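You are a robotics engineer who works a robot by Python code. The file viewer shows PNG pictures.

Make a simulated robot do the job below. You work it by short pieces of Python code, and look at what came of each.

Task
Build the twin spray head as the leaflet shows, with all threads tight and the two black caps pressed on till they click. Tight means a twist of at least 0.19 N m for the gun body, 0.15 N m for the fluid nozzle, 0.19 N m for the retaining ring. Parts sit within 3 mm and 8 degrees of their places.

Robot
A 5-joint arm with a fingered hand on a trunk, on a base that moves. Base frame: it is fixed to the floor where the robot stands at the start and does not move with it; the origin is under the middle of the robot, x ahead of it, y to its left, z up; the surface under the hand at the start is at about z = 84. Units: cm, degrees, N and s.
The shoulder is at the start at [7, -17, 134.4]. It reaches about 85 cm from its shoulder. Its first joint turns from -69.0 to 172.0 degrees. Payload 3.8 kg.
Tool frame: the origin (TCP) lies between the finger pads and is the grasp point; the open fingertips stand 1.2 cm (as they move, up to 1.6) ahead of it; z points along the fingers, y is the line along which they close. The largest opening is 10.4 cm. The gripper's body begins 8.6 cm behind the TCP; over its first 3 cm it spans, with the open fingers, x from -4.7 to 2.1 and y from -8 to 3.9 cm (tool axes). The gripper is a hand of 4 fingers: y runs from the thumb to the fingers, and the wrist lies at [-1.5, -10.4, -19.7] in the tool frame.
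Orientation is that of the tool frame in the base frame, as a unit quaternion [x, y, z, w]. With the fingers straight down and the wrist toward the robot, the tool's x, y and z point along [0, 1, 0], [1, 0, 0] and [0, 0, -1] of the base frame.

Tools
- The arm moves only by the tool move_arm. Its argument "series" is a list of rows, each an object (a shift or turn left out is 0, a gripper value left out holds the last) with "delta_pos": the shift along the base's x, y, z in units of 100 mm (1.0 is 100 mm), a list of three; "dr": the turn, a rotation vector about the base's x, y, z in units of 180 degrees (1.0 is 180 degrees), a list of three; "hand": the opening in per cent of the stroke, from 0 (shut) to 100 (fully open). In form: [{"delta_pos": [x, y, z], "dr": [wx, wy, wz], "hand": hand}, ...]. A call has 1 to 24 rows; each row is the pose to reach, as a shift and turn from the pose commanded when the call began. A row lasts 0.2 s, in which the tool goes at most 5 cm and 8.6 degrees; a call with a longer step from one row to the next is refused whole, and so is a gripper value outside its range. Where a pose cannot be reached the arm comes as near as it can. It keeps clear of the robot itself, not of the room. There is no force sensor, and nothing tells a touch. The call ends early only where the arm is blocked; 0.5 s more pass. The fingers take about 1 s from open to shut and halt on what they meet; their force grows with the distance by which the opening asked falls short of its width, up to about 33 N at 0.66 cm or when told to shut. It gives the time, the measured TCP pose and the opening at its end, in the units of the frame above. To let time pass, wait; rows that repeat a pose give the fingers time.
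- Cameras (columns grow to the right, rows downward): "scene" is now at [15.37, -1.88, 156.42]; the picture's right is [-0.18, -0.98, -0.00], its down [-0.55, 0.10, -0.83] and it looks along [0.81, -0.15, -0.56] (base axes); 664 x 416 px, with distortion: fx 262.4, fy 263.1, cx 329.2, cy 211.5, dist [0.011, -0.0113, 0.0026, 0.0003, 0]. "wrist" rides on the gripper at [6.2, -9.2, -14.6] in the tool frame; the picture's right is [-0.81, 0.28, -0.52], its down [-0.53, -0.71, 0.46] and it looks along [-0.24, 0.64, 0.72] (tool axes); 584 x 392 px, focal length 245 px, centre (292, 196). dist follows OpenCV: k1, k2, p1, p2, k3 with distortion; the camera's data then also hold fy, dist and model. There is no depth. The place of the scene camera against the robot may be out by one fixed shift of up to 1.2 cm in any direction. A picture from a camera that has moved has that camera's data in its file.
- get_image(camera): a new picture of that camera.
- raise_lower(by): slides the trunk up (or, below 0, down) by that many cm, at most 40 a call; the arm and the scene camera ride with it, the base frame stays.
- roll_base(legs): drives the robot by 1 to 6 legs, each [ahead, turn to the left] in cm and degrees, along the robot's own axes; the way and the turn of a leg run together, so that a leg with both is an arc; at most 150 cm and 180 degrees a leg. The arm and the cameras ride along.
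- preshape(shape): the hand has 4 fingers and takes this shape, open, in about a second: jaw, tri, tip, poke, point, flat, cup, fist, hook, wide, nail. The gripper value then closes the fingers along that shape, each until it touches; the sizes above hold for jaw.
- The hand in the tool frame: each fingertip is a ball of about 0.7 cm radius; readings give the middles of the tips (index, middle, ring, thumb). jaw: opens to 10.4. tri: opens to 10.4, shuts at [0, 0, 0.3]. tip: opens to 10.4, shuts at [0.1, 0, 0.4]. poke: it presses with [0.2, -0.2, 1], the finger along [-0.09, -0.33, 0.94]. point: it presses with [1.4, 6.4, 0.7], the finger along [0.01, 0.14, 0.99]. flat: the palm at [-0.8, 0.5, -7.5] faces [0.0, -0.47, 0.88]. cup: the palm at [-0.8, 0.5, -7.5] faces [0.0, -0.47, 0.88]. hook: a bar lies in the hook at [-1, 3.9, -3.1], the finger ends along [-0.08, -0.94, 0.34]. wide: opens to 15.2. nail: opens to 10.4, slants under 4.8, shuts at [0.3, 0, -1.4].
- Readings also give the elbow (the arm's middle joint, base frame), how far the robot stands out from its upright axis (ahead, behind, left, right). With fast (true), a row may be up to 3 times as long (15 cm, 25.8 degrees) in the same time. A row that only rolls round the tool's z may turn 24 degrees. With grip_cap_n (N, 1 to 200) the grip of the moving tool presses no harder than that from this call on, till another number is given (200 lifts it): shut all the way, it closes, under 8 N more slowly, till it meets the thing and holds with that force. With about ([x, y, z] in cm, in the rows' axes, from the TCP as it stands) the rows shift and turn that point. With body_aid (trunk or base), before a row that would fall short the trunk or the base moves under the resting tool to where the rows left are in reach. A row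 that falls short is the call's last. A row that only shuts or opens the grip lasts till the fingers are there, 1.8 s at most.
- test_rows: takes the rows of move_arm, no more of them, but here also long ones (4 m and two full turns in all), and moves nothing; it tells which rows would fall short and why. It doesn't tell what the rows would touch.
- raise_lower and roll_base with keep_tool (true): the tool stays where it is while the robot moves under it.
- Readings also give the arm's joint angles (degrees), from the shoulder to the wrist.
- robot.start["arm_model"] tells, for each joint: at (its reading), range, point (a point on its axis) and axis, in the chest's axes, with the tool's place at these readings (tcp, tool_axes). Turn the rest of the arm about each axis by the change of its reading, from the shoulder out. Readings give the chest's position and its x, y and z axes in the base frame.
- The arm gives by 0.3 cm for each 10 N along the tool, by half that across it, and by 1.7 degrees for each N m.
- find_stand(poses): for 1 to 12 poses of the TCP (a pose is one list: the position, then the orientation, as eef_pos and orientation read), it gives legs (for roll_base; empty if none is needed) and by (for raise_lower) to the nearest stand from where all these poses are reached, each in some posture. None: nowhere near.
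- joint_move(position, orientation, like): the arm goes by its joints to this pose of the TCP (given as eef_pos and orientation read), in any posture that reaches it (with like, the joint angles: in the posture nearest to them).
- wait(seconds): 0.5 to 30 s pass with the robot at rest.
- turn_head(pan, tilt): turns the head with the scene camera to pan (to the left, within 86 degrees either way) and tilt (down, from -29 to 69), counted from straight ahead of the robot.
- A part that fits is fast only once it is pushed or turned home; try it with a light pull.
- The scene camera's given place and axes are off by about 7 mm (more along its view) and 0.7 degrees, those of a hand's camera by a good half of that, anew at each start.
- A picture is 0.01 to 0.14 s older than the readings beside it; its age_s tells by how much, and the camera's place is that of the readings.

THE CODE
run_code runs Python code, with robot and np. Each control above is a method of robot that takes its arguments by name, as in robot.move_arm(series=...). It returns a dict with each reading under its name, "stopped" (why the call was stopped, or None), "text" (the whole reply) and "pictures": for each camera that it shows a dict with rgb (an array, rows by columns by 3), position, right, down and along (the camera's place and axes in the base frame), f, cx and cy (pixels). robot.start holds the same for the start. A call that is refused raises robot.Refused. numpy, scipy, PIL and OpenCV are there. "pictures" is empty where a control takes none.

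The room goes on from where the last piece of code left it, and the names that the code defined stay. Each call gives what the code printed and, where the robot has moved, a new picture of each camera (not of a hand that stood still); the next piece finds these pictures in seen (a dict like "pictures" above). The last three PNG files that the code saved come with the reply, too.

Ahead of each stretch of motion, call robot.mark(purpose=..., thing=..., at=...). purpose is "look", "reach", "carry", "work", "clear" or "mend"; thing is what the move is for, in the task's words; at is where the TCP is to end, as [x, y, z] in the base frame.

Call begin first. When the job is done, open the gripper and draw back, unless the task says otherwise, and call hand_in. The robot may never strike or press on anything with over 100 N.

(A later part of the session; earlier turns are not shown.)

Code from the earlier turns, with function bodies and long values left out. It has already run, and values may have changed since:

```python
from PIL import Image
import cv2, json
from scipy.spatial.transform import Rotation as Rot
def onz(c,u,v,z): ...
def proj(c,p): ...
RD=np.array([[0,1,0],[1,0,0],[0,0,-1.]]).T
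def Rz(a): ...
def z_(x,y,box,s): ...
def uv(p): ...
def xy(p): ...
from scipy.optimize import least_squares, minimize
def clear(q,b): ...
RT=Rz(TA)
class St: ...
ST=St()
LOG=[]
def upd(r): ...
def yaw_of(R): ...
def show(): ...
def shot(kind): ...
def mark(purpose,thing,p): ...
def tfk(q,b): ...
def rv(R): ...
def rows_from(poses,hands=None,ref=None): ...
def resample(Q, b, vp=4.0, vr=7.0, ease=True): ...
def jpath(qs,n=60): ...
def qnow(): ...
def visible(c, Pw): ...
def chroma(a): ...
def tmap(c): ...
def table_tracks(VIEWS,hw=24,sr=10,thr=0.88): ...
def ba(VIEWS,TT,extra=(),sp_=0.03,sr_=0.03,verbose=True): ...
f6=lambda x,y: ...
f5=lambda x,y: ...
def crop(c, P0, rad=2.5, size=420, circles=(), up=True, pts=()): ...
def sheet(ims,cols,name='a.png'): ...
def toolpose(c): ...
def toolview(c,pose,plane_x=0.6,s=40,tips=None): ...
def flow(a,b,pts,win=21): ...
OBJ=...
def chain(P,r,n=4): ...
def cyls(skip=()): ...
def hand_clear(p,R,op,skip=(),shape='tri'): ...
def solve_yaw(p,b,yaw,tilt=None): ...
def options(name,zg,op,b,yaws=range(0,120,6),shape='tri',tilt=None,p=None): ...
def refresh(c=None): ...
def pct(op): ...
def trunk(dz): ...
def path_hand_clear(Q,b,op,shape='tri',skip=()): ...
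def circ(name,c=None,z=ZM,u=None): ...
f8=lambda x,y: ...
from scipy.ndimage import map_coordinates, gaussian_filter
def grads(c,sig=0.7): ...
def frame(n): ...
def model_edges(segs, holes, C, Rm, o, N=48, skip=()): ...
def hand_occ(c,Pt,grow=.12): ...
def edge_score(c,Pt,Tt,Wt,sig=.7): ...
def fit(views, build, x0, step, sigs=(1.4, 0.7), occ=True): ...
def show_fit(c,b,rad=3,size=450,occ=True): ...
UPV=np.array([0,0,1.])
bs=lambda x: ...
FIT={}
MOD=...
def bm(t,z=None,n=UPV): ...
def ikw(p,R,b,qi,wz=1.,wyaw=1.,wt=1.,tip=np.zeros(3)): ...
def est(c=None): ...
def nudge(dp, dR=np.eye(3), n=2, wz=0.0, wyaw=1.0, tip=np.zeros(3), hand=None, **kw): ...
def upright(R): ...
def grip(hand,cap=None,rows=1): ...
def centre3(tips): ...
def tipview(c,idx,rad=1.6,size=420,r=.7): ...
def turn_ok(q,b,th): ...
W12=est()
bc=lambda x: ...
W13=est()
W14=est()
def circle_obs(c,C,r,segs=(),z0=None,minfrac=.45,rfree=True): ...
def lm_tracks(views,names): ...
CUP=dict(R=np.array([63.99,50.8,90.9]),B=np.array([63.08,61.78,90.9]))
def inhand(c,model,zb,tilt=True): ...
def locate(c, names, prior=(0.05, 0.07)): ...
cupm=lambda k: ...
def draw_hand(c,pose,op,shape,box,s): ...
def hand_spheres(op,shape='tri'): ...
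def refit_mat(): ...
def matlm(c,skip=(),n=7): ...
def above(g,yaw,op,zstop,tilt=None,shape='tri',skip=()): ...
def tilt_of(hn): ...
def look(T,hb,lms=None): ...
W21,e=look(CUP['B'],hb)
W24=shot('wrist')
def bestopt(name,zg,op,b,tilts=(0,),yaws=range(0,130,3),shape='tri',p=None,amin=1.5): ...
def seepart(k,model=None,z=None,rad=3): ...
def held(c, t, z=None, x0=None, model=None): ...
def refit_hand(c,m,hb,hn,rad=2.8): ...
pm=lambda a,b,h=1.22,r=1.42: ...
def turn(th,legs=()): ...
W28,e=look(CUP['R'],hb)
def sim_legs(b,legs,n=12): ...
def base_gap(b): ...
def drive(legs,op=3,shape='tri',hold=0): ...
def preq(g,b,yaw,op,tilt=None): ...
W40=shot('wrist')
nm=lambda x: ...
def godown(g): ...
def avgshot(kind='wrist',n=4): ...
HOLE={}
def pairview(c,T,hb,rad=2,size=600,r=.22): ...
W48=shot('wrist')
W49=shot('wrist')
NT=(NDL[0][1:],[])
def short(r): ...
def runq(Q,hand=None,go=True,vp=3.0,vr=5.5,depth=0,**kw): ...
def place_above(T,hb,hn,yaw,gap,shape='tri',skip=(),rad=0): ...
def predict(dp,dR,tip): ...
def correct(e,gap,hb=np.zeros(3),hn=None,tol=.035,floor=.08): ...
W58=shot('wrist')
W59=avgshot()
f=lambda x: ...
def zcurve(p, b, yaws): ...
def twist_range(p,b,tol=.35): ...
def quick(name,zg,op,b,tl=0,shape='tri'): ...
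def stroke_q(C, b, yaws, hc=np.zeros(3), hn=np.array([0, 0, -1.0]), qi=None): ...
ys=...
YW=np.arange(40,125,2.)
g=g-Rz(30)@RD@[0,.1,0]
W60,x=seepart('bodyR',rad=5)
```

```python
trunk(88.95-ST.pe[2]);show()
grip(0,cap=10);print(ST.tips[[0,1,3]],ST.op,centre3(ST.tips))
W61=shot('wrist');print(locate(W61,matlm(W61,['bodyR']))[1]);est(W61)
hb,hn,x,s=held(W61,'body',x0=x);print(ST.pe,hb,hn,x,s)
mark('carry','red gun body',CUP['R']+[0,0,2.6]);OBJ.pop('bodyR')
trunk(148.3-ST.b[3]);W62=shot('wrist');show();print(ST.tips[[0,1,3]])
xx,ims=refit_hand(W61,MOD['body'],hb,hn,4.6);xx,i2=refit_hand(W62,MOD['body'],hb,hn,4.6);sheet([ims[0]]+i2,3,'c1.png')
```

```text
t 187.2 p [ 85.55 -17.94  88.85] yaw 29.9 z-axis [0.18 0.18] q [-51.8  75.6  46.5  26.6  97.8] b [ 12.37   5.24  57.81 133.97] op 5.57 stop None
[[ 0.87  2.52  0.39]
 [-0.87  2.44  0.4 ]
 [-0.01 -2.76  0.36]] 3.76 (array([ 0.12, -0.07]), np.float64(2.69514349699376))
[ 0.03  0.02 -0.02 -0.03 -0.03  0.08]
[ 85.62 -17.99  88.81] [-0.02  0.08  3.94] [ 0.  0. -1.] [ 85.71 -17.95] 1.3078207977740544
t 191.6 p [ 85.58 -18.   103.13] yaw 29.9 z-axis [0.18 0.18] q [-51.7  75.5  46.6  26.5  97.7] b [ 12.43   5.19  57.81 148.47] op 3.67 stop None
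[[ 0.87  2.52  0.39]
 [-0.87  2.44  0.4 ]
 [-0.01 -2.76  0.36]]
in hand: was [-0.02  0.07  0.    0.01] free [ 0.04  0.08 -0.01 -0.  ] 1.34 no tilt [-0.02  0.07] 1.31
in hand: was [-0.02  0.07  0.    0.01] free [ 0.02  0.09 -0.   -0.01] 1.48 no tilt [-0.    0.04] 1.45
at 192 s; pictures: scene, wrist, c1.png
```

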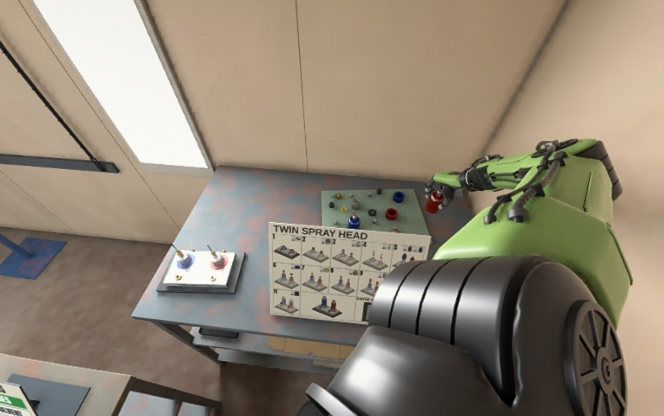

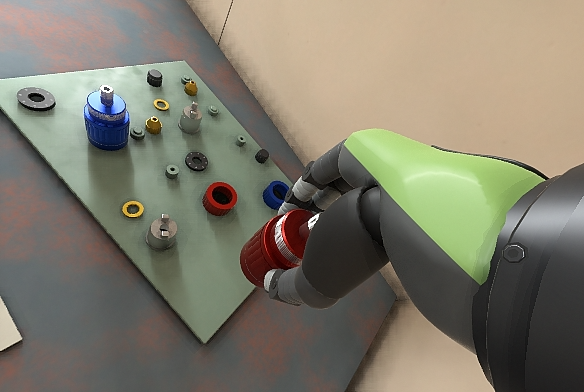

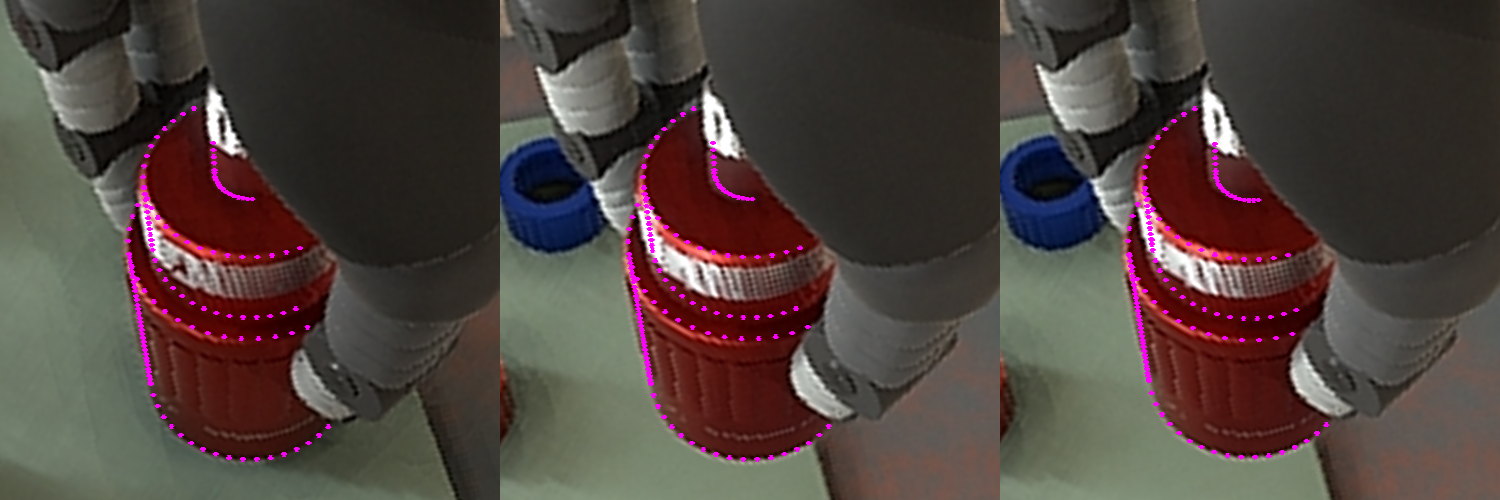

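```python
hb=np.array([0,.07,3.94]);hn=np.array([0,0,-1.])
drive([[0,86-ST.b[2]],[8.5,0],[0,4]],hold=3)
print(twist_range([*CUP['R'][:2],93.4],ST.b,.225))
T=np.r_[CUP['R'][:2],89.5];g=T-Rz(94)@RD@hb
s,R=solve_yaw(g,ST.b,94);zt,qg=max(s,key=lambda a:a[0]);Q=jpath([qnow(),qg]);print(zt,qg)
Bp=np.array([(lambda f:f[0]+f[1]@hb)(tfk(q,ST.b)) for q in Q]);print(Bp[::8],min(clear(q,ST.b).min() for q in Q))
j=int(np.argmin(abs(np.linalg.norm(Bp[:,:2]-T[:2],axis=1)-6)));assert runq(Q[:j+1]);show()
W63=avgshot();print(locate(W63,['discR','discB'])[:2]);ims=[];TIP={}
for k,cs in (('R',[W48,W49,W63]),('B',[W58,W59,W63])):
    f=lambda x:(*NT,np.array([*HOLE[k][:2],90.86])+[x[0],x[1],0],np.array([x[2],x[3],1]))
    x,s=fit(cs,f,[.05,.04,-.05,-.03] if k=='R' else [.01,.06,-.01,-.03],[.03,.03,.01,.01]);TIP[k]=np.array([*HOLE[k][:2],90.86])+[x[0],x[1],0]+8*np.array([x[2],x[3],1]);print(k,x.round(3),s,TIP[k]-CUP[k])
    ims+=[show_fit(c,f(x),3.6,450) for c in cs[1:]]
sheet(ims,4,'c1.png')
```

```text
drive: arm 9.4 base 1.6 hand 6.3 [ 13.02  13.67  90.   148.47]
   landed [ 12.92  13.98  89.72 148.4 ] None
(np.float64(40.0), np.float64(56.0), np.float64(96.0), np.float64(137.62830065409977))
137.61931172095763 [-53.01  91.62  91.38   1.21  88.2 ]
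[[ 87.4   32.81  99.21]
 [ 85.11  36.39  99.04]
 [ 82.48  39.68  98.97]
 [ 79.53  42.63  99.  ]
 [ 76.3   45.21  99.12]
 [ 72.85  47.38  99.35]
 [ 69.2   49.12  99.67]
 [ 65.43  50.43 100.1 ]] 6.498910139824366
SHORT out of reach, approached as far as the arm can: row 8 (row 8: the arm can't take that pose from this posture; short by 0.9 cm and 1.0 degrees)
t 198.7 p [ 69.48  48.6  103.58] yaw 87.7 z-axis [0. 0.] q [-52.9  88.5  82.4   6.4  90.1] b [ 12.97  13.76  89.72 148.37] op 3.67 stop None
(['discR', 'discB'], array([ 0.06,  0.01,  0.01,  0.01, -0.05, -0.01]))
R [ 0.05  0.04 -0.04 -0.03] 1.5706936721278553 [-0.3  -0.1   7.96]
B [ 0.02  0.06 -0.01 -0.03] 1.386299645165548 [-0.08 -0.14  7.96]
at 199 s; pictures: scene, wrist, c1.png
```

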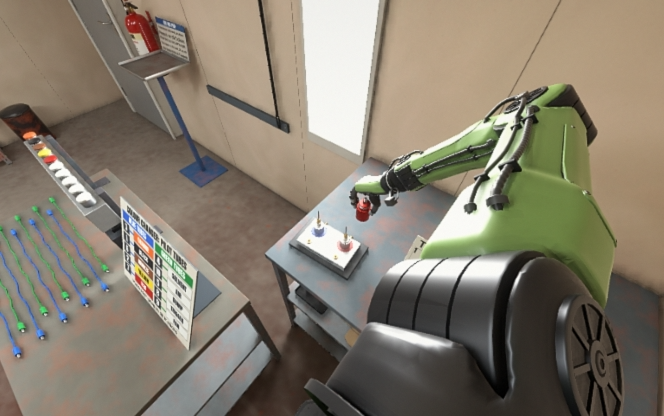

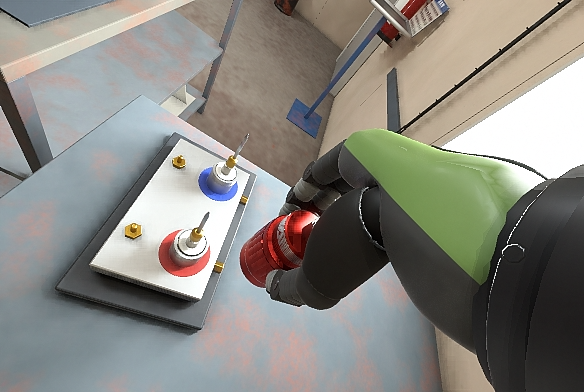

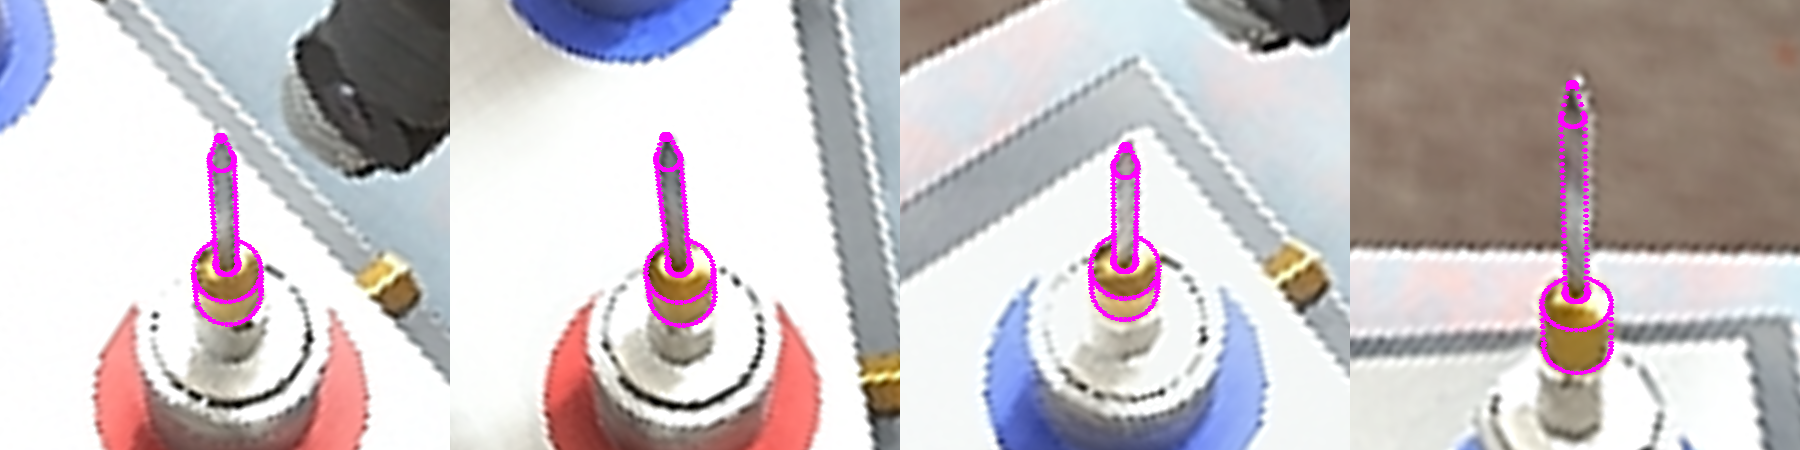

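```python
def qnow():
    def f(q):
        p,R=tfk(q,ST.b);return np.r_[(p-ST.p)/.2,np.degrees(rv(R@ST.R.T))/.12,(q-ST.q)/.15]
    return least_squares(f,ST.q).x
T1=np.r_[CUP['R'][:2]+[-.26,-.09],CUP['R'][2]]
g=np.r_[T1[:2],89.5]-Rz(94)@RD@hb;s,R=solve_yaw(g,ST.b,94);zt,qg=max(s,key=lambda a:a[0]);Q=jpath([qnow(),qg])
print(np.array([(lambda f:f[0]+f[1]@hb)(tfk(q,ST.b)) for q in Q])[::10,2]);assert runq(Q);show()
W64,e=look(T1,hb);xx,i2=refit_hand(W64,MOD['body'],hb,hn,4.6)
correct(e,4.6,hb,hn)
W65,e=look(T1,hb);xx,i3=refit_hand(W65,MOD['body'],hb,hn,4.6)
sheet([crop(W65,CUP['R']+[0,0,4],5.5,600),i3[0].repeat(1,0) if False else cv2.resize(i3[0],(600,600))],2,'c1.png')
```

```text
[ 99.58  99.69  99.81  99.93 100.06 100.2 ]
t 200.3 p [ 63.6   50.73 104.32] yaw 93.9 z-axis [-0.09 -0.14] q [-53.   91.8  92.2   0.3  88.5] b [ 12.98  13.75  89.72 148.41] op 3.61 stop None
['discR', 'discB'] [ 0.05  0.03  0.01  0.03 -0.05 -0.02] res 0.18 err [ 0.02 -0.06  9.48]
in hand: was [0.   0.07 0.   0.  ] free [ 0.04  0.09 -0.01 -0.01] 1.65 no tilt [-0.    0.03] 1.56
['discR', 'discB'] [ 0.01  0.12  0.01  0.04 -0.01  0.03] res 0.16 err [-0.04  0.11  4.63]
in hand: was [0.   0.07 0.   0.  ] free [ 0.06  0.11 -0.01 -0.02] 1.61 no tilt [ 0.01 -0.01] 1.46
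at 202 s; pictures: scene, wrist, c1.png
```

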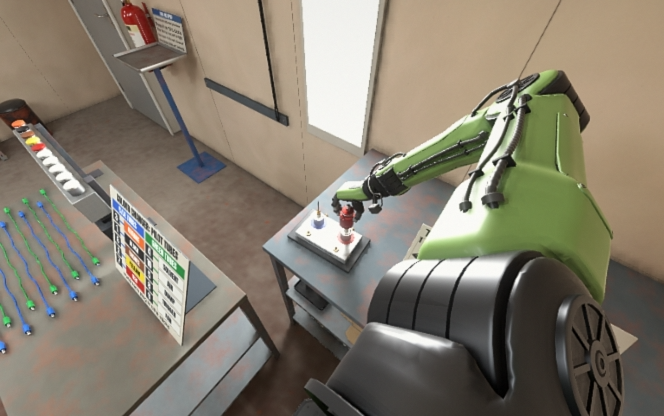

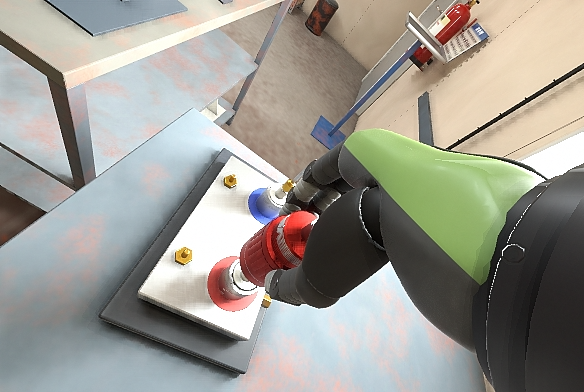

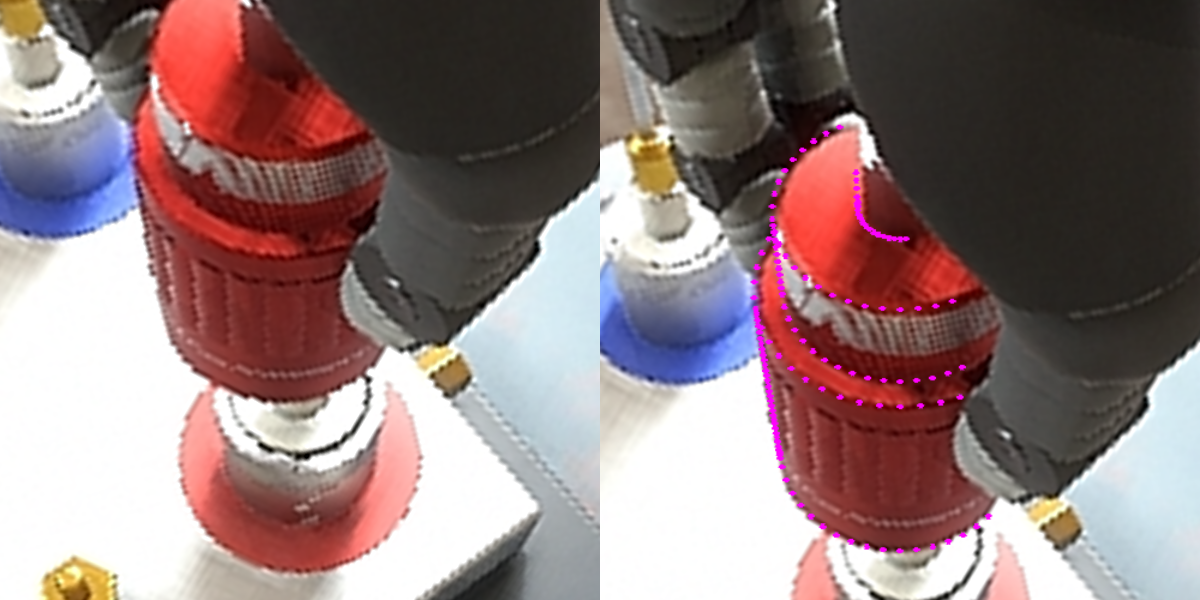

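```python
def fit_z(c,m,hb,hn):
    p,R=toolpose(c);left=np.array([.83,.56,0])
    f=lambda x:(*m,p+R@(hb+left*x[0]+[0,0,x[1]]),R@hn);x,s=fit([c],f,[0,0],.04);return x.round(3),round(s,2)
print(fit_z(W65,MOD['body'],hb,hn))
trunk(-2.0);c=shot('wrist');print(fit_z(c,MOD['body'],hb,hn),ST.tips[[0,1,3]].ravel())
if abs(fit_z(c,MOD['body'],hb,hn)[0][1]-fit_z(W65,MOD['body'],hb,hn)[0][1])<.08:
    trunk(-2.1);W66,e=look(CUP['R'],hb);print(fit_z(W66,MOD['body'],hb,hn),ST.tips[[0,1,3]].ravel())
    xx,i3=refit_hand(W66,MOD['body'],hb,hn,4.6);sheet([show_fit(W66,cupm('R'),4,500),i3[0]],2,'c1.png')
```

```text
(array([-0.01,  0.12]), np.float64(1.49))
(array([0.05, 0.12]), np.float64(1.51)) [ 0.94  2.55  0.41 -0.87  2.44  0.4  -0.06 -2.76  0.26]
['discR', 'discB'] [ 0.02  0.05  0.    0.02 -0.02  0.01] res 0.09 err [-0.35 -0.02  0.62]
(array([0.03, 0.16]), np.float64(1.37)) [ 0.94  2.55  0.41 -0.87  2.44  0.4  -0.06 -2.76  0.26]
in hand: was [0.   0.07 0.   0.  ] free [-0.01  0.06  0.02 -0.01] 1.48 no tilt [0.07 0.  ] 1.33
at 204 s; pictures: scene, wrist, c1.png
```

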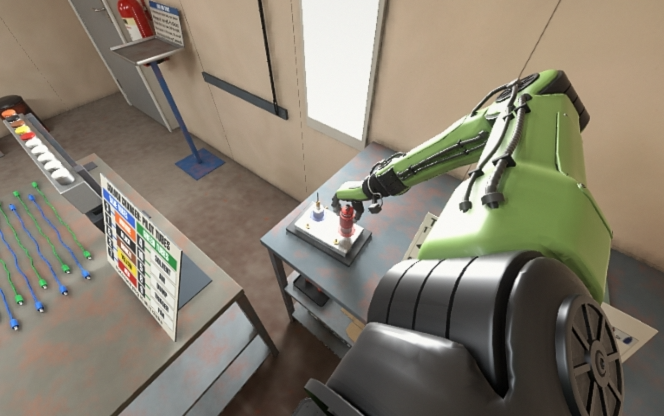

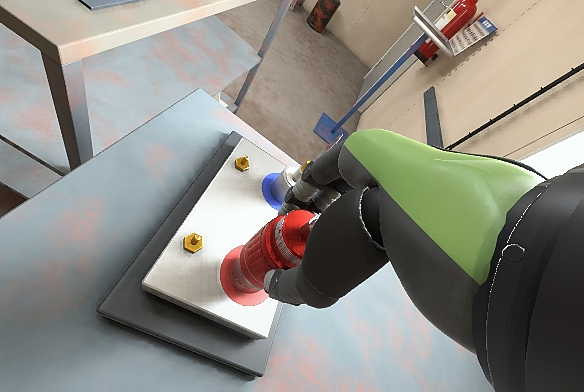

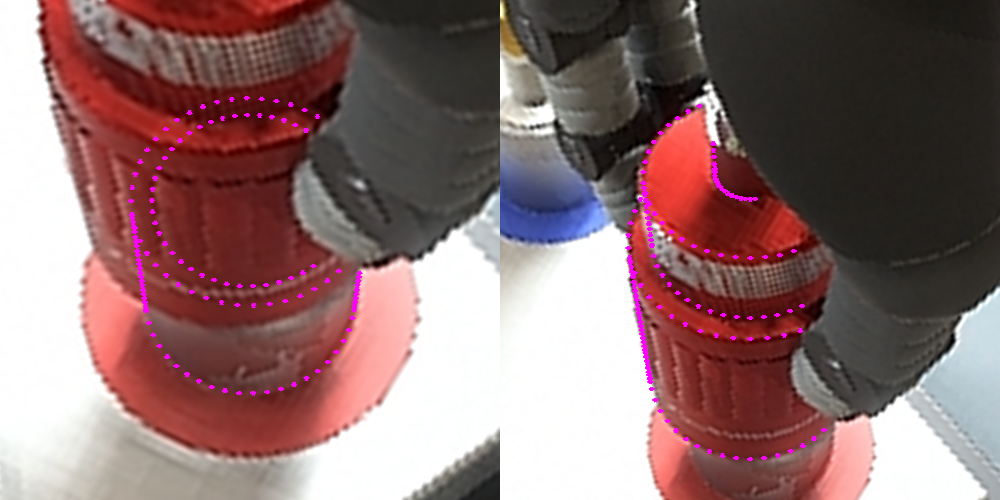

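```python
correct(e,.2,hb)
W67,e=look(CUP['R'],hb);print(fit_z(W67,MOD['body'],hb,hn));xx,i3=refit_hand(W67,MOD['body'],hb,hn,4.6)
ims=[i3[0]]
if np.hypot(*e[:2])<.16:
    correct(e,-.6,hb,tol=.07,floor=-1)
    W68,e=look(CUP['R'],hb);print(fit_z(W68,MOD['body'],hb,hn),ST.tips[[0,1,3]].ravel());xx,i3=refit_hand(W68,MOD['body'],hb,hn,4.6);ims+=[i3[0]]
sheet(ims,2,'c1.png')
```

```text
['discR', 'discB'] [ 0.05 -0.03  0.03 -0.01 -0.04  0.  ] res 0.16 err [0.05 0.01 0.13]
(array([0.06, 0.18]), np.float64(1.42))
in hand: was [0.   0.07 0.   0.  ] free [ 0.05  0.07  0.01 -0.01] 1.46 no tilt [0.09 0.01] 1.38
['discR', 'discB'] [-0.01 -0.05 -0.   -0.02  0.   -0.02] res 0.09 err [ 0.03  0.05 -0.45]
(array([0.02, 0.12]), np.float64(1.37)) [ 0.88  2.37  0.37 -0.87  2.44  0.4  -0.06 -2.76  0.26]
in hand: was [0.   0.07 0.   0.  ] free [-0.01  0.09  0.01 -0.01] 1.44 no tilt [0.05 0.02] 1.35
at 206 s; pictures: scene, wrist, c1.png
```

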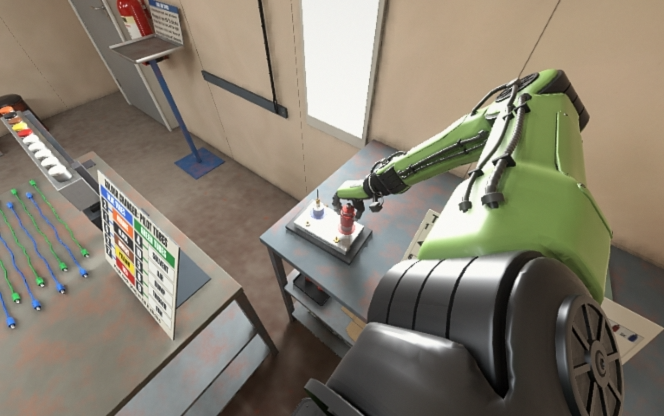

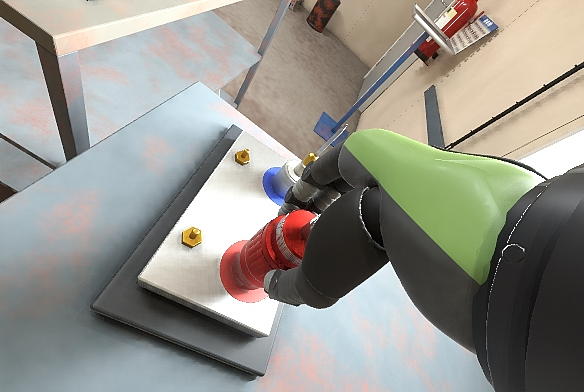

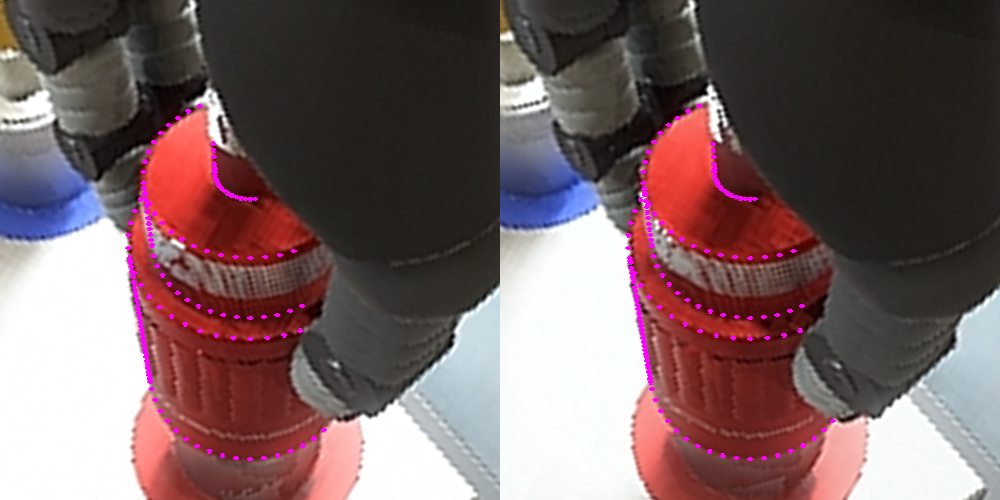

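```python
ZB=87.52
def base_feats():
    c=W28;return None
POST={}
for k,(u_,v_) in dict(R=(W13,(173,267.5)),B=(W13,(213,193.5))).items(): pass
def find_post(c,k):
    P0=np.r_[CUP[k][:2]+[-6.3,-.5],ZB];return P0
bp=lambda x:([(0,x[3],.98,.98),(x[3],x[4],x[5],x[5])],[],np.array(x[:3]),UPV)
ims=[]
for k,vs,u0 in (('R',[W12,W13,W14,W28,W49,W63],(173,267.5)),('B',[W13,W21,W24,W40,W59,W63],(213,193.5))):
    p0=uv(onz(W13,*u0,ZB+.5));x,s=fit(vs,lambda y:bp([y[0],y[1],ZB,y[2],y[3],y[4]]),[*p0[:2],.35,1.3,.33],.06);POST[k]=np.r_[x[:2],ZB];print(k,x,s);FIT['post'+k]=x
    ims+=[show_fit(c,bp([x[0],x[1],ZB,*x[2:]]),1.8,380) for c in (vs[1],vs[3])]
sheet(ims,4,'c1.png')
def relmove(c0,c1,pts):
    # camera shift from c0 to c1 (table frame), from the flow of known points
    u0=np.atleast_2d(proj(c0,np.array(pts)@RT.T));m=(u0[:,0]>12)&(u0[:,0]<570)&(u0[:,1]>12)&(u0[:,1]<380)&~hand_occ(c0,np.array(pts),1.);u0=u0[m];Pw=(np.array(pts)@RT.T)[m]
    u1=u0+flow(c0,c1,u0,19);c=dict(c0)
    def f(x): c['position']=c0['position']+xy(x);return (np.atleast_2d(proj(c,Pw))-u1).ravel()
    o=least_squares(f,np.zeros(3),loss='soft_l1',f_scale=.3);return o.x,np.abs(o.fun).max()
CORN=[uv(onz(W12,*z_(x,y,(120,120),4),z)) for x,y,z in ((62,124,ZB),(420,198,ZB),(409,776,ZB),(12,93,84.9),(441,186,84.9),(441,874,84.9))]+[uv(onz(W12,95,325,ZB)),uv(onz(W12,66,361,84.9))]
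BF=[POST['R']+[0,0,.5],POST['B']+[0,0,.5]]+[CORN[i] for i in (0,2,3,5,6,7)]
print(relmove(W66,W67,BF),relmove(W67,W68,BF))
cp=W68
for i in range(1):
    trunk(-.45);c,e=look(CUP['R'],hb);print(relmove(cp,c,BF),fit_z(c,MOD['body'],hb,hn),ST.p[2]-ST.b[3],ST.tips[[0,1,3]].ravel());cp=c
```

```text
code36:42: RuntimeWarning: divide by zero encountered in scalar divide
  return (Wt*np.log1p(np.sqrt(s)/12)).sum()/Wt.sum()
scipy/optimize/_optimize.py:869: RuntimeWarning: invalid value encountered in subtract
  np.max(np.abs(fsim[0] - fsim[1:])) <= fatol):
R [58.14 50.65 -0.82  1.74 -1.07] inf
B [57.09 61.43  0.05  0.2   0.26] 1.373058280770537
(array([ 0.39, -0.01, -0.39]), np.float64(0.20003329653229684)) (array([-0.02,  0.05, -0.62]), np.float64(0.423897715948101))
['discR', 'discB'] [-0.04 -0.   -0.04 -0.03  0.04  0.03] res 0.21 err [ 0.01  0.07 -0.63]
(array([-0.01,  0.07, -0.24]), np.float64(0.160540724652094)) (array([-0.02, -0.06]), np.float64(1.38)) -43.760000000000005 [ 0.88  2.37  0.37 -0.94  2.45  0.3  -0.04 -2.78  0.36]
at 207 s; pictures: scene, wrist, c1.png
```

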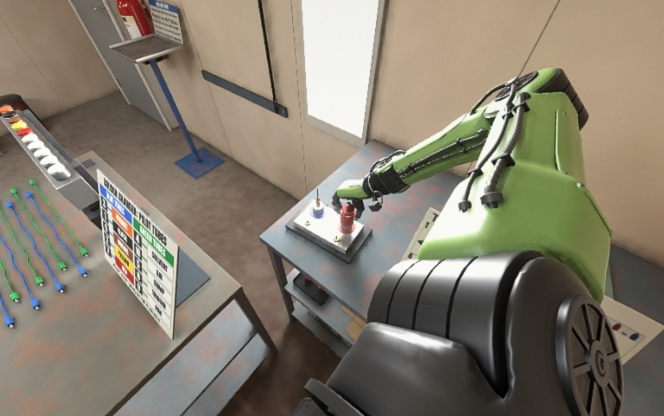

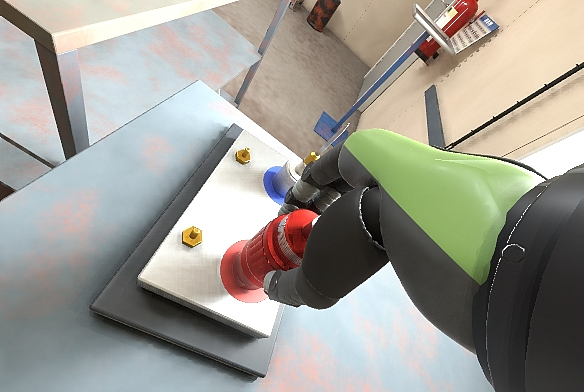

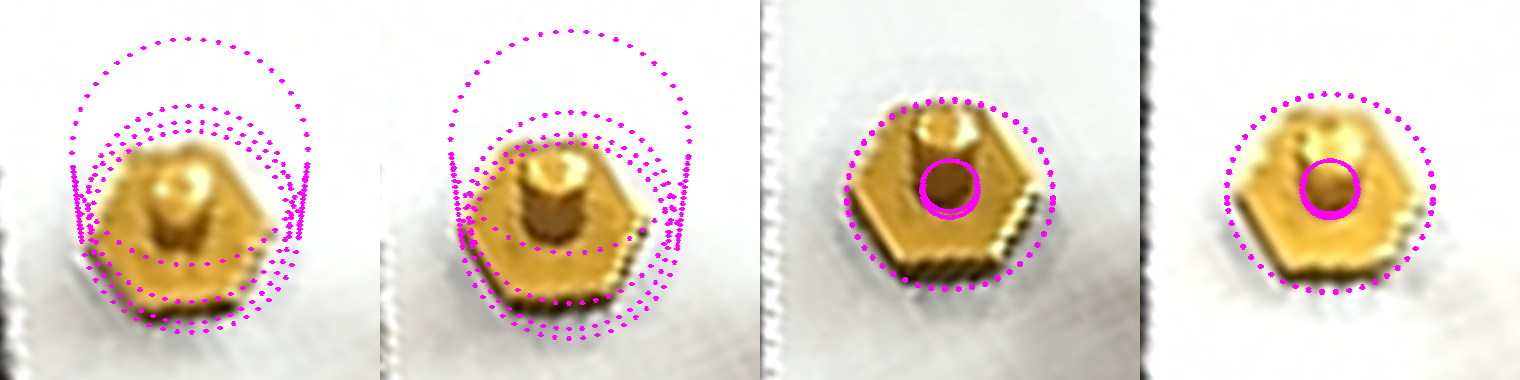

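```python
class Tw: pass
TW=Tw()
def tw_init(hc,dxy=(0,0),level=True):
    # nominal stroke table: tool poses for each yaw with the point hc fixed over the axis
    q=qnow();p,R=tfk(q,ST.b);TW.b=ST.b.copy();TW.cur=(p,R);TW.yaw=yaw_of(R);TW.C=p+R@hc+np.r_[dxy,0];TW.hc=np.array(hc);TW.q=q
    TW.tl=np.eye(3) if level else (Rz(TW.yaw)@RD).T@R
def tw_pose(a):
    q=ikw(TW.C,Rz(a)@RD@TW.tl,TW.b,TW.q,wz=0,tip=TW.hc);return tfk(q,TW.b),q
def tw_rows(a0,a1,step=7.):
    n=int(np.ceil(abs(a1-a0)/step));return [tw_pose(a)[0] for a in np.linspace(a0,a1,n+1)[1:]]
def tw_go(poses,hands,cap=None):
    kw={} if cap is None else dict(grip_cap_n=cap)
    upd(robot.move_arm(series=rows_from(poses,hands,TW.cur),**kw));TW.cur=poses[-1];TW.yaw=yaw_of(poses[-1][1])
    if ST.r['stopped'] or short(ST.r): print('PROBLEM',ST.r['stopped'],short(ST.r));return False
    return True
tw_init(np.array([0,.07,.4]))
for a in range(100,50,-6): (p,R),q=tw_pose(a);print(a,p-TW.cur[0],q,round(clear(q,TW.b).min(),1),hand_clear(p,R,5.4,['cupR']))
mark('work','red gun body',ST.p)
W69=cp;P_=tw_rows(TW.yaw,58);print(robot.test_rows(series=rows_from(P_,0,TW.cur))['text'][:80])
tw_go(P_,0,cap=10);show();print(ST.tips[[0,1,3]].ravel())
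W70,e=look(CUP['R'],hb);print(fit_z(W70,MOD['body'],hb,hn))
def unwrap(c,C,r,z0,z1,s=50):
    # the part's side, unrolled by world azimuth
    a=np.radians(np.arange(150,340,.5));zz=np.arange(z1,z0,-1/s);A,Z_=np.meshgrid(a,zz);Pt=np.stack([C[0]+r*np.cos(A),C[1]+r*np.sin(A),Z_],-1).reshape(-1,3)
    m=proj(c,Pt@RT.T).astype(np.float32);return cv2.resize(cv2.remap(c['rgb'],m[:,0].reshape(A.shape),m[:,1].reshape(A.shape),cv2.INTER_CUBIC),None,fx=2,fy=1.5)
sheet([crop(c,toolpose(c)[0]-[0,0,.5],4.6,550) for c in (W69,W70)],2,'c1.png')
```

```text
100 [0.01 0.   0.39] [-53.08  93.4   88.89   7.31  85.16] 5.3 (np.float64(4.658771388979032), 'cupB')
94 [0.   0.   0.03] [-52.96  92.69  91.11   1.49  89.25] 4.7 (np.float64(4.808581257301059), 'cupB')
88 [-0.01  0.   -0.2 ] [-53.06  92.4   93.33  -4.35  93.76] 4.4 (np.float64(5.043030896740088), 'cupB')
82 [-0.01  0.   -0.3 ] [-53.47  92.67  95.55 -10.17  98.84] 4.4 (np.float64(5.335351352273247), 'cupB')
76 [-0.02  0.   -0.28] [-54.32  93.66  97.72 -15.92 104.71] 4.7 (np.float64(5.3401212415547), 'cupB')
70 [-0.03  0.01 -0.18] [-55.8   95.58  99.76 -21.51 111.65] 5.2 (np.float64(5.417317831217915), 'cupB')
64 [-0.03  0.01 -0.11] [-58.18  98.65 101.52 -26.81 119.99] 5.8 (np.float64(5.563743656982999), 'cupB')
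58 [-0.04  0.01 -0.23] [-61.78 103.11 102.72 -31.66 130.09] 6.6 (np.float64(5.773678202553242), 'cupB')
52 [-0.05  0.02 -0.86] [-67.11 109.2  102.91 -35.84 142.4 ] 7.3 (np.float64(5.883628857268559), 'cupB')
every row is in reach
fingertips at the last pose, as now bent (base frame): [[7
t 208.2 p [63.86 50.86 93.68] yaw 58.3 z-axis [-0.09  0.35] q [-60.9 101.6 103.1 -31.7 128.5] b [ 12.91  13.68  89.72 137.66] op 3.71 stop None
[ 0.76  2.48  0.39 -0.98  2.53  0.3  -0.14 -2.77  0.24]
['discR', 'discB'] [ 0.    0.04  0.03  0.02 -0.01  0.06] res 0.24 err [-0.08  0.07 -1.06]
(array([-0.07,  0.42]), np.float64(0.83))
at 208 s; pictures: scene, wrist, c1.png
```

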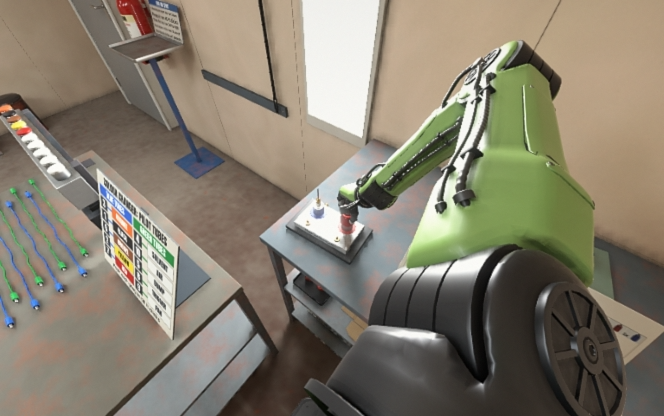

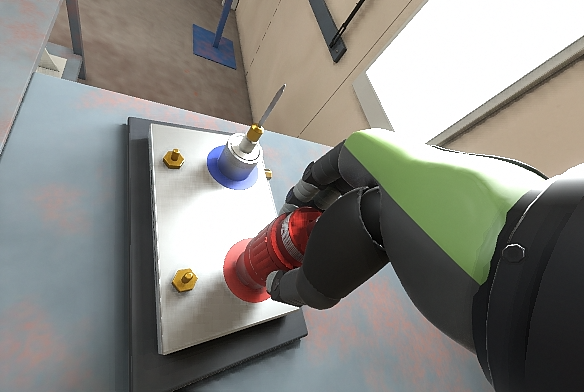

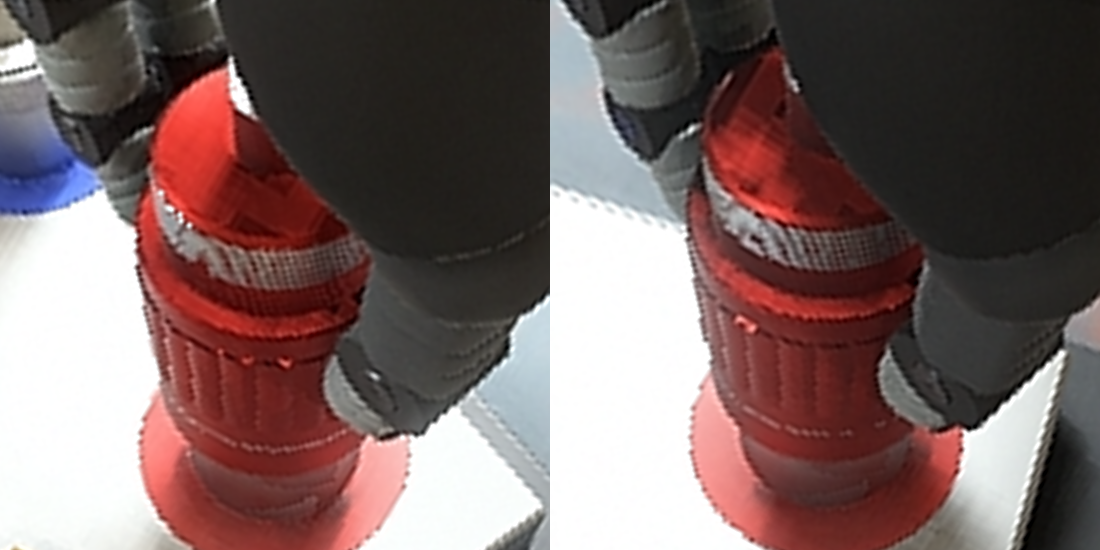

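```python
def seat(c,m,k,z0,span=.6,free=False):
    zs=np.arange(z0-span,z0+span,.04);C=CUP[k][:2];Pl,Tl,Wt=model_edges(m[0],m[1],np.r_[C,z0],np.eye(3),uv(c['position']),skip=m[2] if len(m)>2 else ());mk=~hand_occ(c,Pl+np.r_[C,z0],.25)
    sc=[edge_score(c,Pl[mk]+np.r_[C,z],Tl[mk],Wt[mk],.8) for z in zs];z=zs[int(np.argmax(sc))]
    x,s=fit([c],lambda x:(m[0],m[1],np.r_[C,x[0]],UPV,m[2] if len(m)>2 else ()),[z],.03,sigs=(.7,));return round(x[0],3),round(s,2)
for c in (W68,W69,W70): print(seat(c,MOD['body'],'R',90.3))
op=pct(5.4)
P_=[TW.cur]+tw_rows(TW.yaw,96,8);tw_go(P_,op);show()
W71,e=look(CUP['R'],hb);z,s=seat(W71,MOD['body'],'R',90.3);print(z,s)
f=lambda x:(*MOD['body'],np.r_[CUP['R'][:2]+x[:2],z],np.array([x[2],x[3],1]));x,s=fit([W71],f,[0,0,0,0],[.03,.03,.01,.01]);print(x.round(3),s)
sheet([show_fit(W71,f([0,0,0,0]),5,600),crop(W71,CUP['R']+[0,0,3.5],5,600)],2,'c1.png')
```

```text
(np.float64(90.406), np.float64(1.34))
(np.float64(90.413), np.float64(1.37))
(np.float64(90.402), np.float64(1.21))
t 210.6 p [63.85 50.75 93.83] yaw 96.0 z-axis [-0.22 -0.06] q [-53.   92.2  90.6   3.4  87.2] b [ 13.04  13.85  89.72 137.81] op 5.46 stop None
['discR', 'discB'] [-0.01  0.03 -0.01  0.02  0.01 -0.05] res 0.42 err [ 0.   -0.02 -0.95]
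90.456 1.34
[ 0.06  0.08 -0.01 -0.01] 1.4485070418326353
at 211 s; pictures: scene, wrist, c1.png
```

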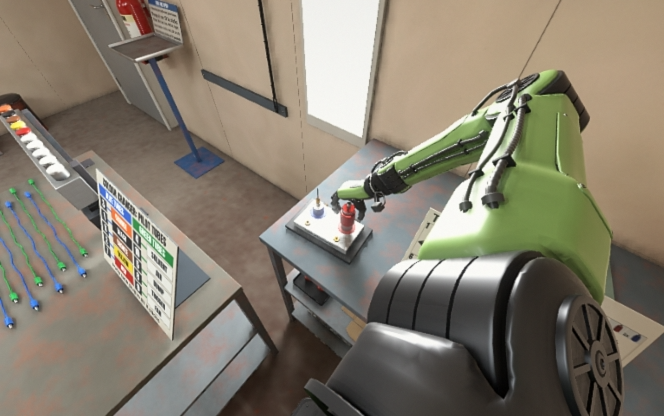

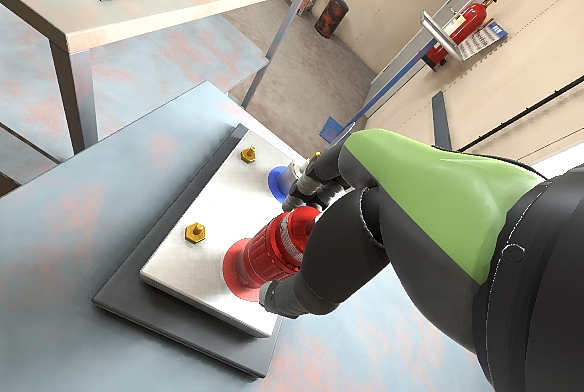

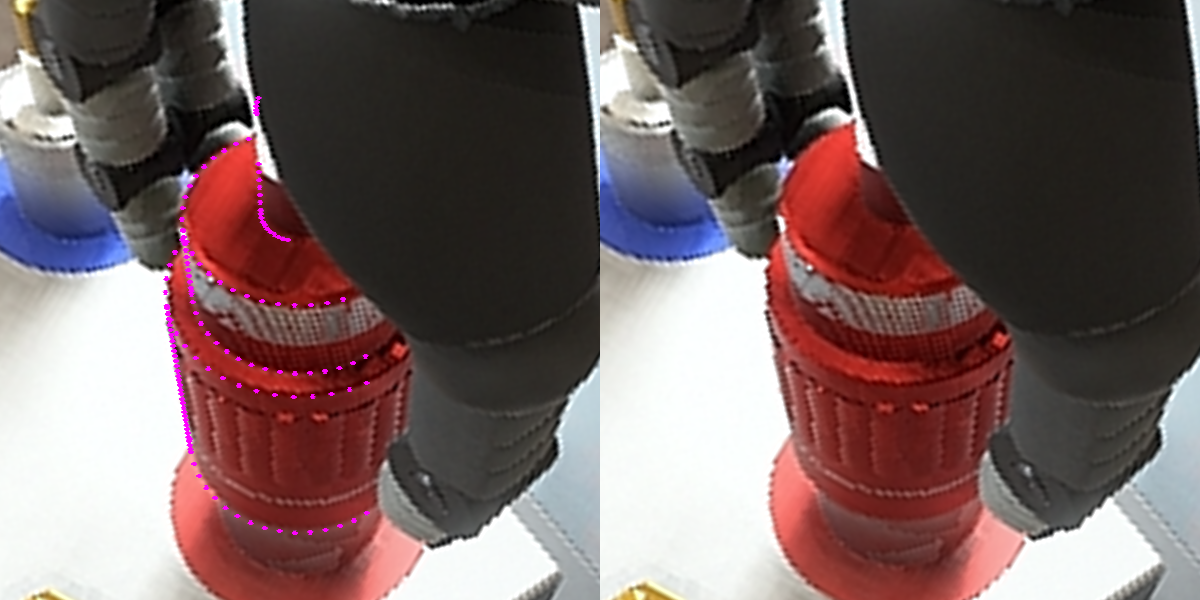

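```python
def ribs(c,k,zb,r=2.19,z0=1.3,z1=3.6,az=(-55,20)):
    o=uv(c['position']);C=CUP[k][:2];a0=np.degrees(np.arctan2(o[1]-C[1],o[0]-C[0]));a=np.arange(a0+az[0],a0+az[1],.5)
    A,Z_=np.meshgrid(np.radians(a),np.arange(zb+z0,zb+z1,.05));Pt=np.stack([C[0]+r*np.cos(A),C[1]+r*np.sin(A),Z_],-1).reshape(-1,3)
    m=proj(c,Pt@RT.T).astype(np.float32);im=cv2.remap(c['rgb'],m[:,0].reshape(A.shape),m[:,1].reshape(A.shape),cv2.INTER_CUBIC)
    g=im.astype(float).sum(2).mean(0);g=g/gaussian_filter(g,20,mode='reflect')-1;return a,g,im
def ribphase(c,k,zb,n,**kw):
    a,g,im=ribs(c,k,zb,**kw);w=np.hanning(len(g));s=(w*g*np.exp(-1j*n*np.radians(a))).sum()/w.sum();return round((-np.degrees(np.angle(s))/n)%(360/n),1),round(abs(s),3)
print([(n,ribphase(W71,'R',90.43,n)[1]) for n in (12,14,16,18,20,22,24,28,32,36,40,48)])
def cycle(a0,a1,op,cap,step=7.):
    F=[TW.cur]*2+tw_rows(TW.yaw,a1,step);F+=[F[-1]];H=[0]*len(F)
    Bk=[F[-1]]+tw_rows(a1,a0,8);return tw_go(F+Bk,H+[pct(op)]*len(Bk),cap)
CS=[W71]
for i in range(3):
    assert cycle(96,58,5.4,10)
    c=shot('wrist');locate(c,['discR','discB']);CS.append(c);z,s=seat(c,MOD['body'],'R',90.3);print(ST.r['time_s'],ST.p,round(yaw_of(ST.R),1),z,s)
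Image.fromarray(np.vstack([cv2.resize(ribs(c,'R',90.4,z0=.3,z1=4.6)[2][::-1],None,fx=5,fy=2) for c in CS])).save('c1.png')
```

```text
[(12, np.float64(0.011)), (14, np.float64(0.008)), (16, np.float64(0.011)), (18, np.float64(0.022)), (20, np.float64(0.032)), (22, np.float64(0.039)), (24, np.float64(0.042)), (28, np.float64(0.031)), (32, np.float64(0.007)), (36, np.float64(0.004)), (40, np.float64(0.01)), (48, np.float64(0.035))]
215.7 [64.04 50.82 93.81] 96.2 90.415 1.3
220.7 [64.03 50.83 93.8 ] 96.2 90.34 1.33
226.2 [64.11 50.67 93.9 ] 95.8 90.282 1.29
Traceback (most recent call last):
  File "code102", line 17, in <module>
    Image.fromarray(np.vstack([cv2.resize(ribs(c,'R',90.4,z0=.3,z1=4.6)[2][::-1],None,fx=5,fy=2) for c in CS])).save('c1.png')
                    ~~~~~~~~~^^^^^^^^^^^^^^^^^^^^^^^^^^^^^^^^^^^^^^^^^^^^^^^^^^^^^^^^^^^^^^^^^^^^^^^^^^^^^^^^^
ValueError: all the input array dimensions except for the concatenation axis must match exactly, but along dimension 1, the array at index 0 has size 750 and the array at index 1 has size 755
at 226 s; pictures: scene, wrist
```

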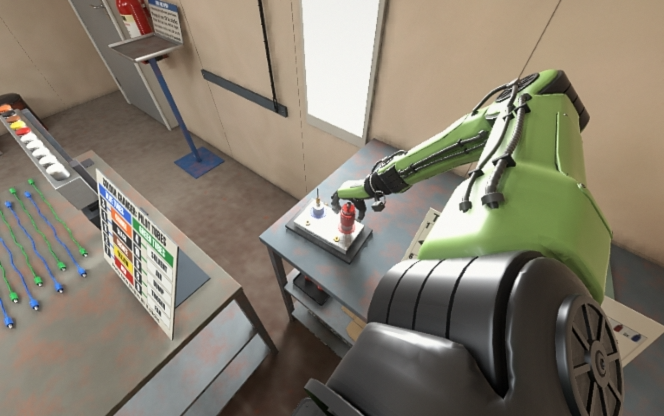

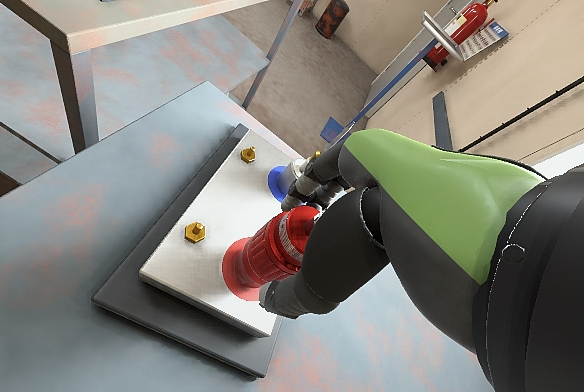

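```python
def ribs(c,k,zb,r=2.19,z0=1.3,z1=3.6,az=(-55,20)):
    o=uv(c['position']);C=CUP[k][:2];a0=np.degrees(np.arctan2(o[1]-C[1],o[0]-C[0]));a=a0+np.arange(az[0],az[1],.5)
    A,Z_=np.meshgrid(np.radians(a),zb+np.arange(z0,z1,.05));Pt=np.stack([C[0]+r*np.cos(A),C[1]+r*np.sin(A),Z_],-1).reshape(-1,3)
    m=proj(c,Pt@RT.T).astype(np.float32);im=cv2.remap(c['rgb'],m[:,0].reshape(A.shape),m[:,1].reshape(A.shape),cv2.INTER_CUBIC)
    g=im.astype(float).sum(2).mean(0);g=g/gaussian_filter(g,20,mode='reflect')-1;return a,g,im
print([ribphase(c,'R',90.35,24) for c in CS])
def screw(k,m,z,a0,a1,op,cap,nmax,nrib,CS,**kw):
    ph=ribphase(CS[-1],k,z,nrib,**kw)[0];per=360/nrib;want=(a0-a1)%per
    for i in range(nmax):
        if not cycle(a0,a1,op,cap): break
        c=shot('wrist');locate(c,['disc'+k]+(['discB'] if k=='R' else []));CS.append(c);z1,s=seat(c,m,k,z,.3);p1,am=ribphase(c,k,z1,nrib,**kw)
        d=(ph-p1)%per;print(len(CS)-1,ST.r['time_s'],'z',z1,'dz %.3f'%(z1-z),'turned mod %.0f: %.1f (free: %.1f)'%(per,d,want),am);ph=p1;z=z1
        if abs((d-want+per/2)%per-per/2)>per*.3: break
    return z
z=screw('R',MOD['body'],90.28,96,58,5.4,10,8,24,CS)
Image.fromarray(np.vstack([cv2.resize(ribs(c,'R',90.2,z0=.3,z1=4.6)[2][::-1],None,fx=5,fy=1) for c in CS[-6:]])).save('c1.png')
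```

```text
[(np.float64(8.4), np.float64(0.039)), (np.float64(2.7), np.float64(0.05)), (np.float64(13.7), np.float64(0.038)), (np.float64(2.2), np.float64(0.053))]
4 231.3 z 90.36 dz 0.080 turned mod 15: 3.0 (free: 8.0) 0.042
at 231 s; pictures: scene, wrist, c1.png
```

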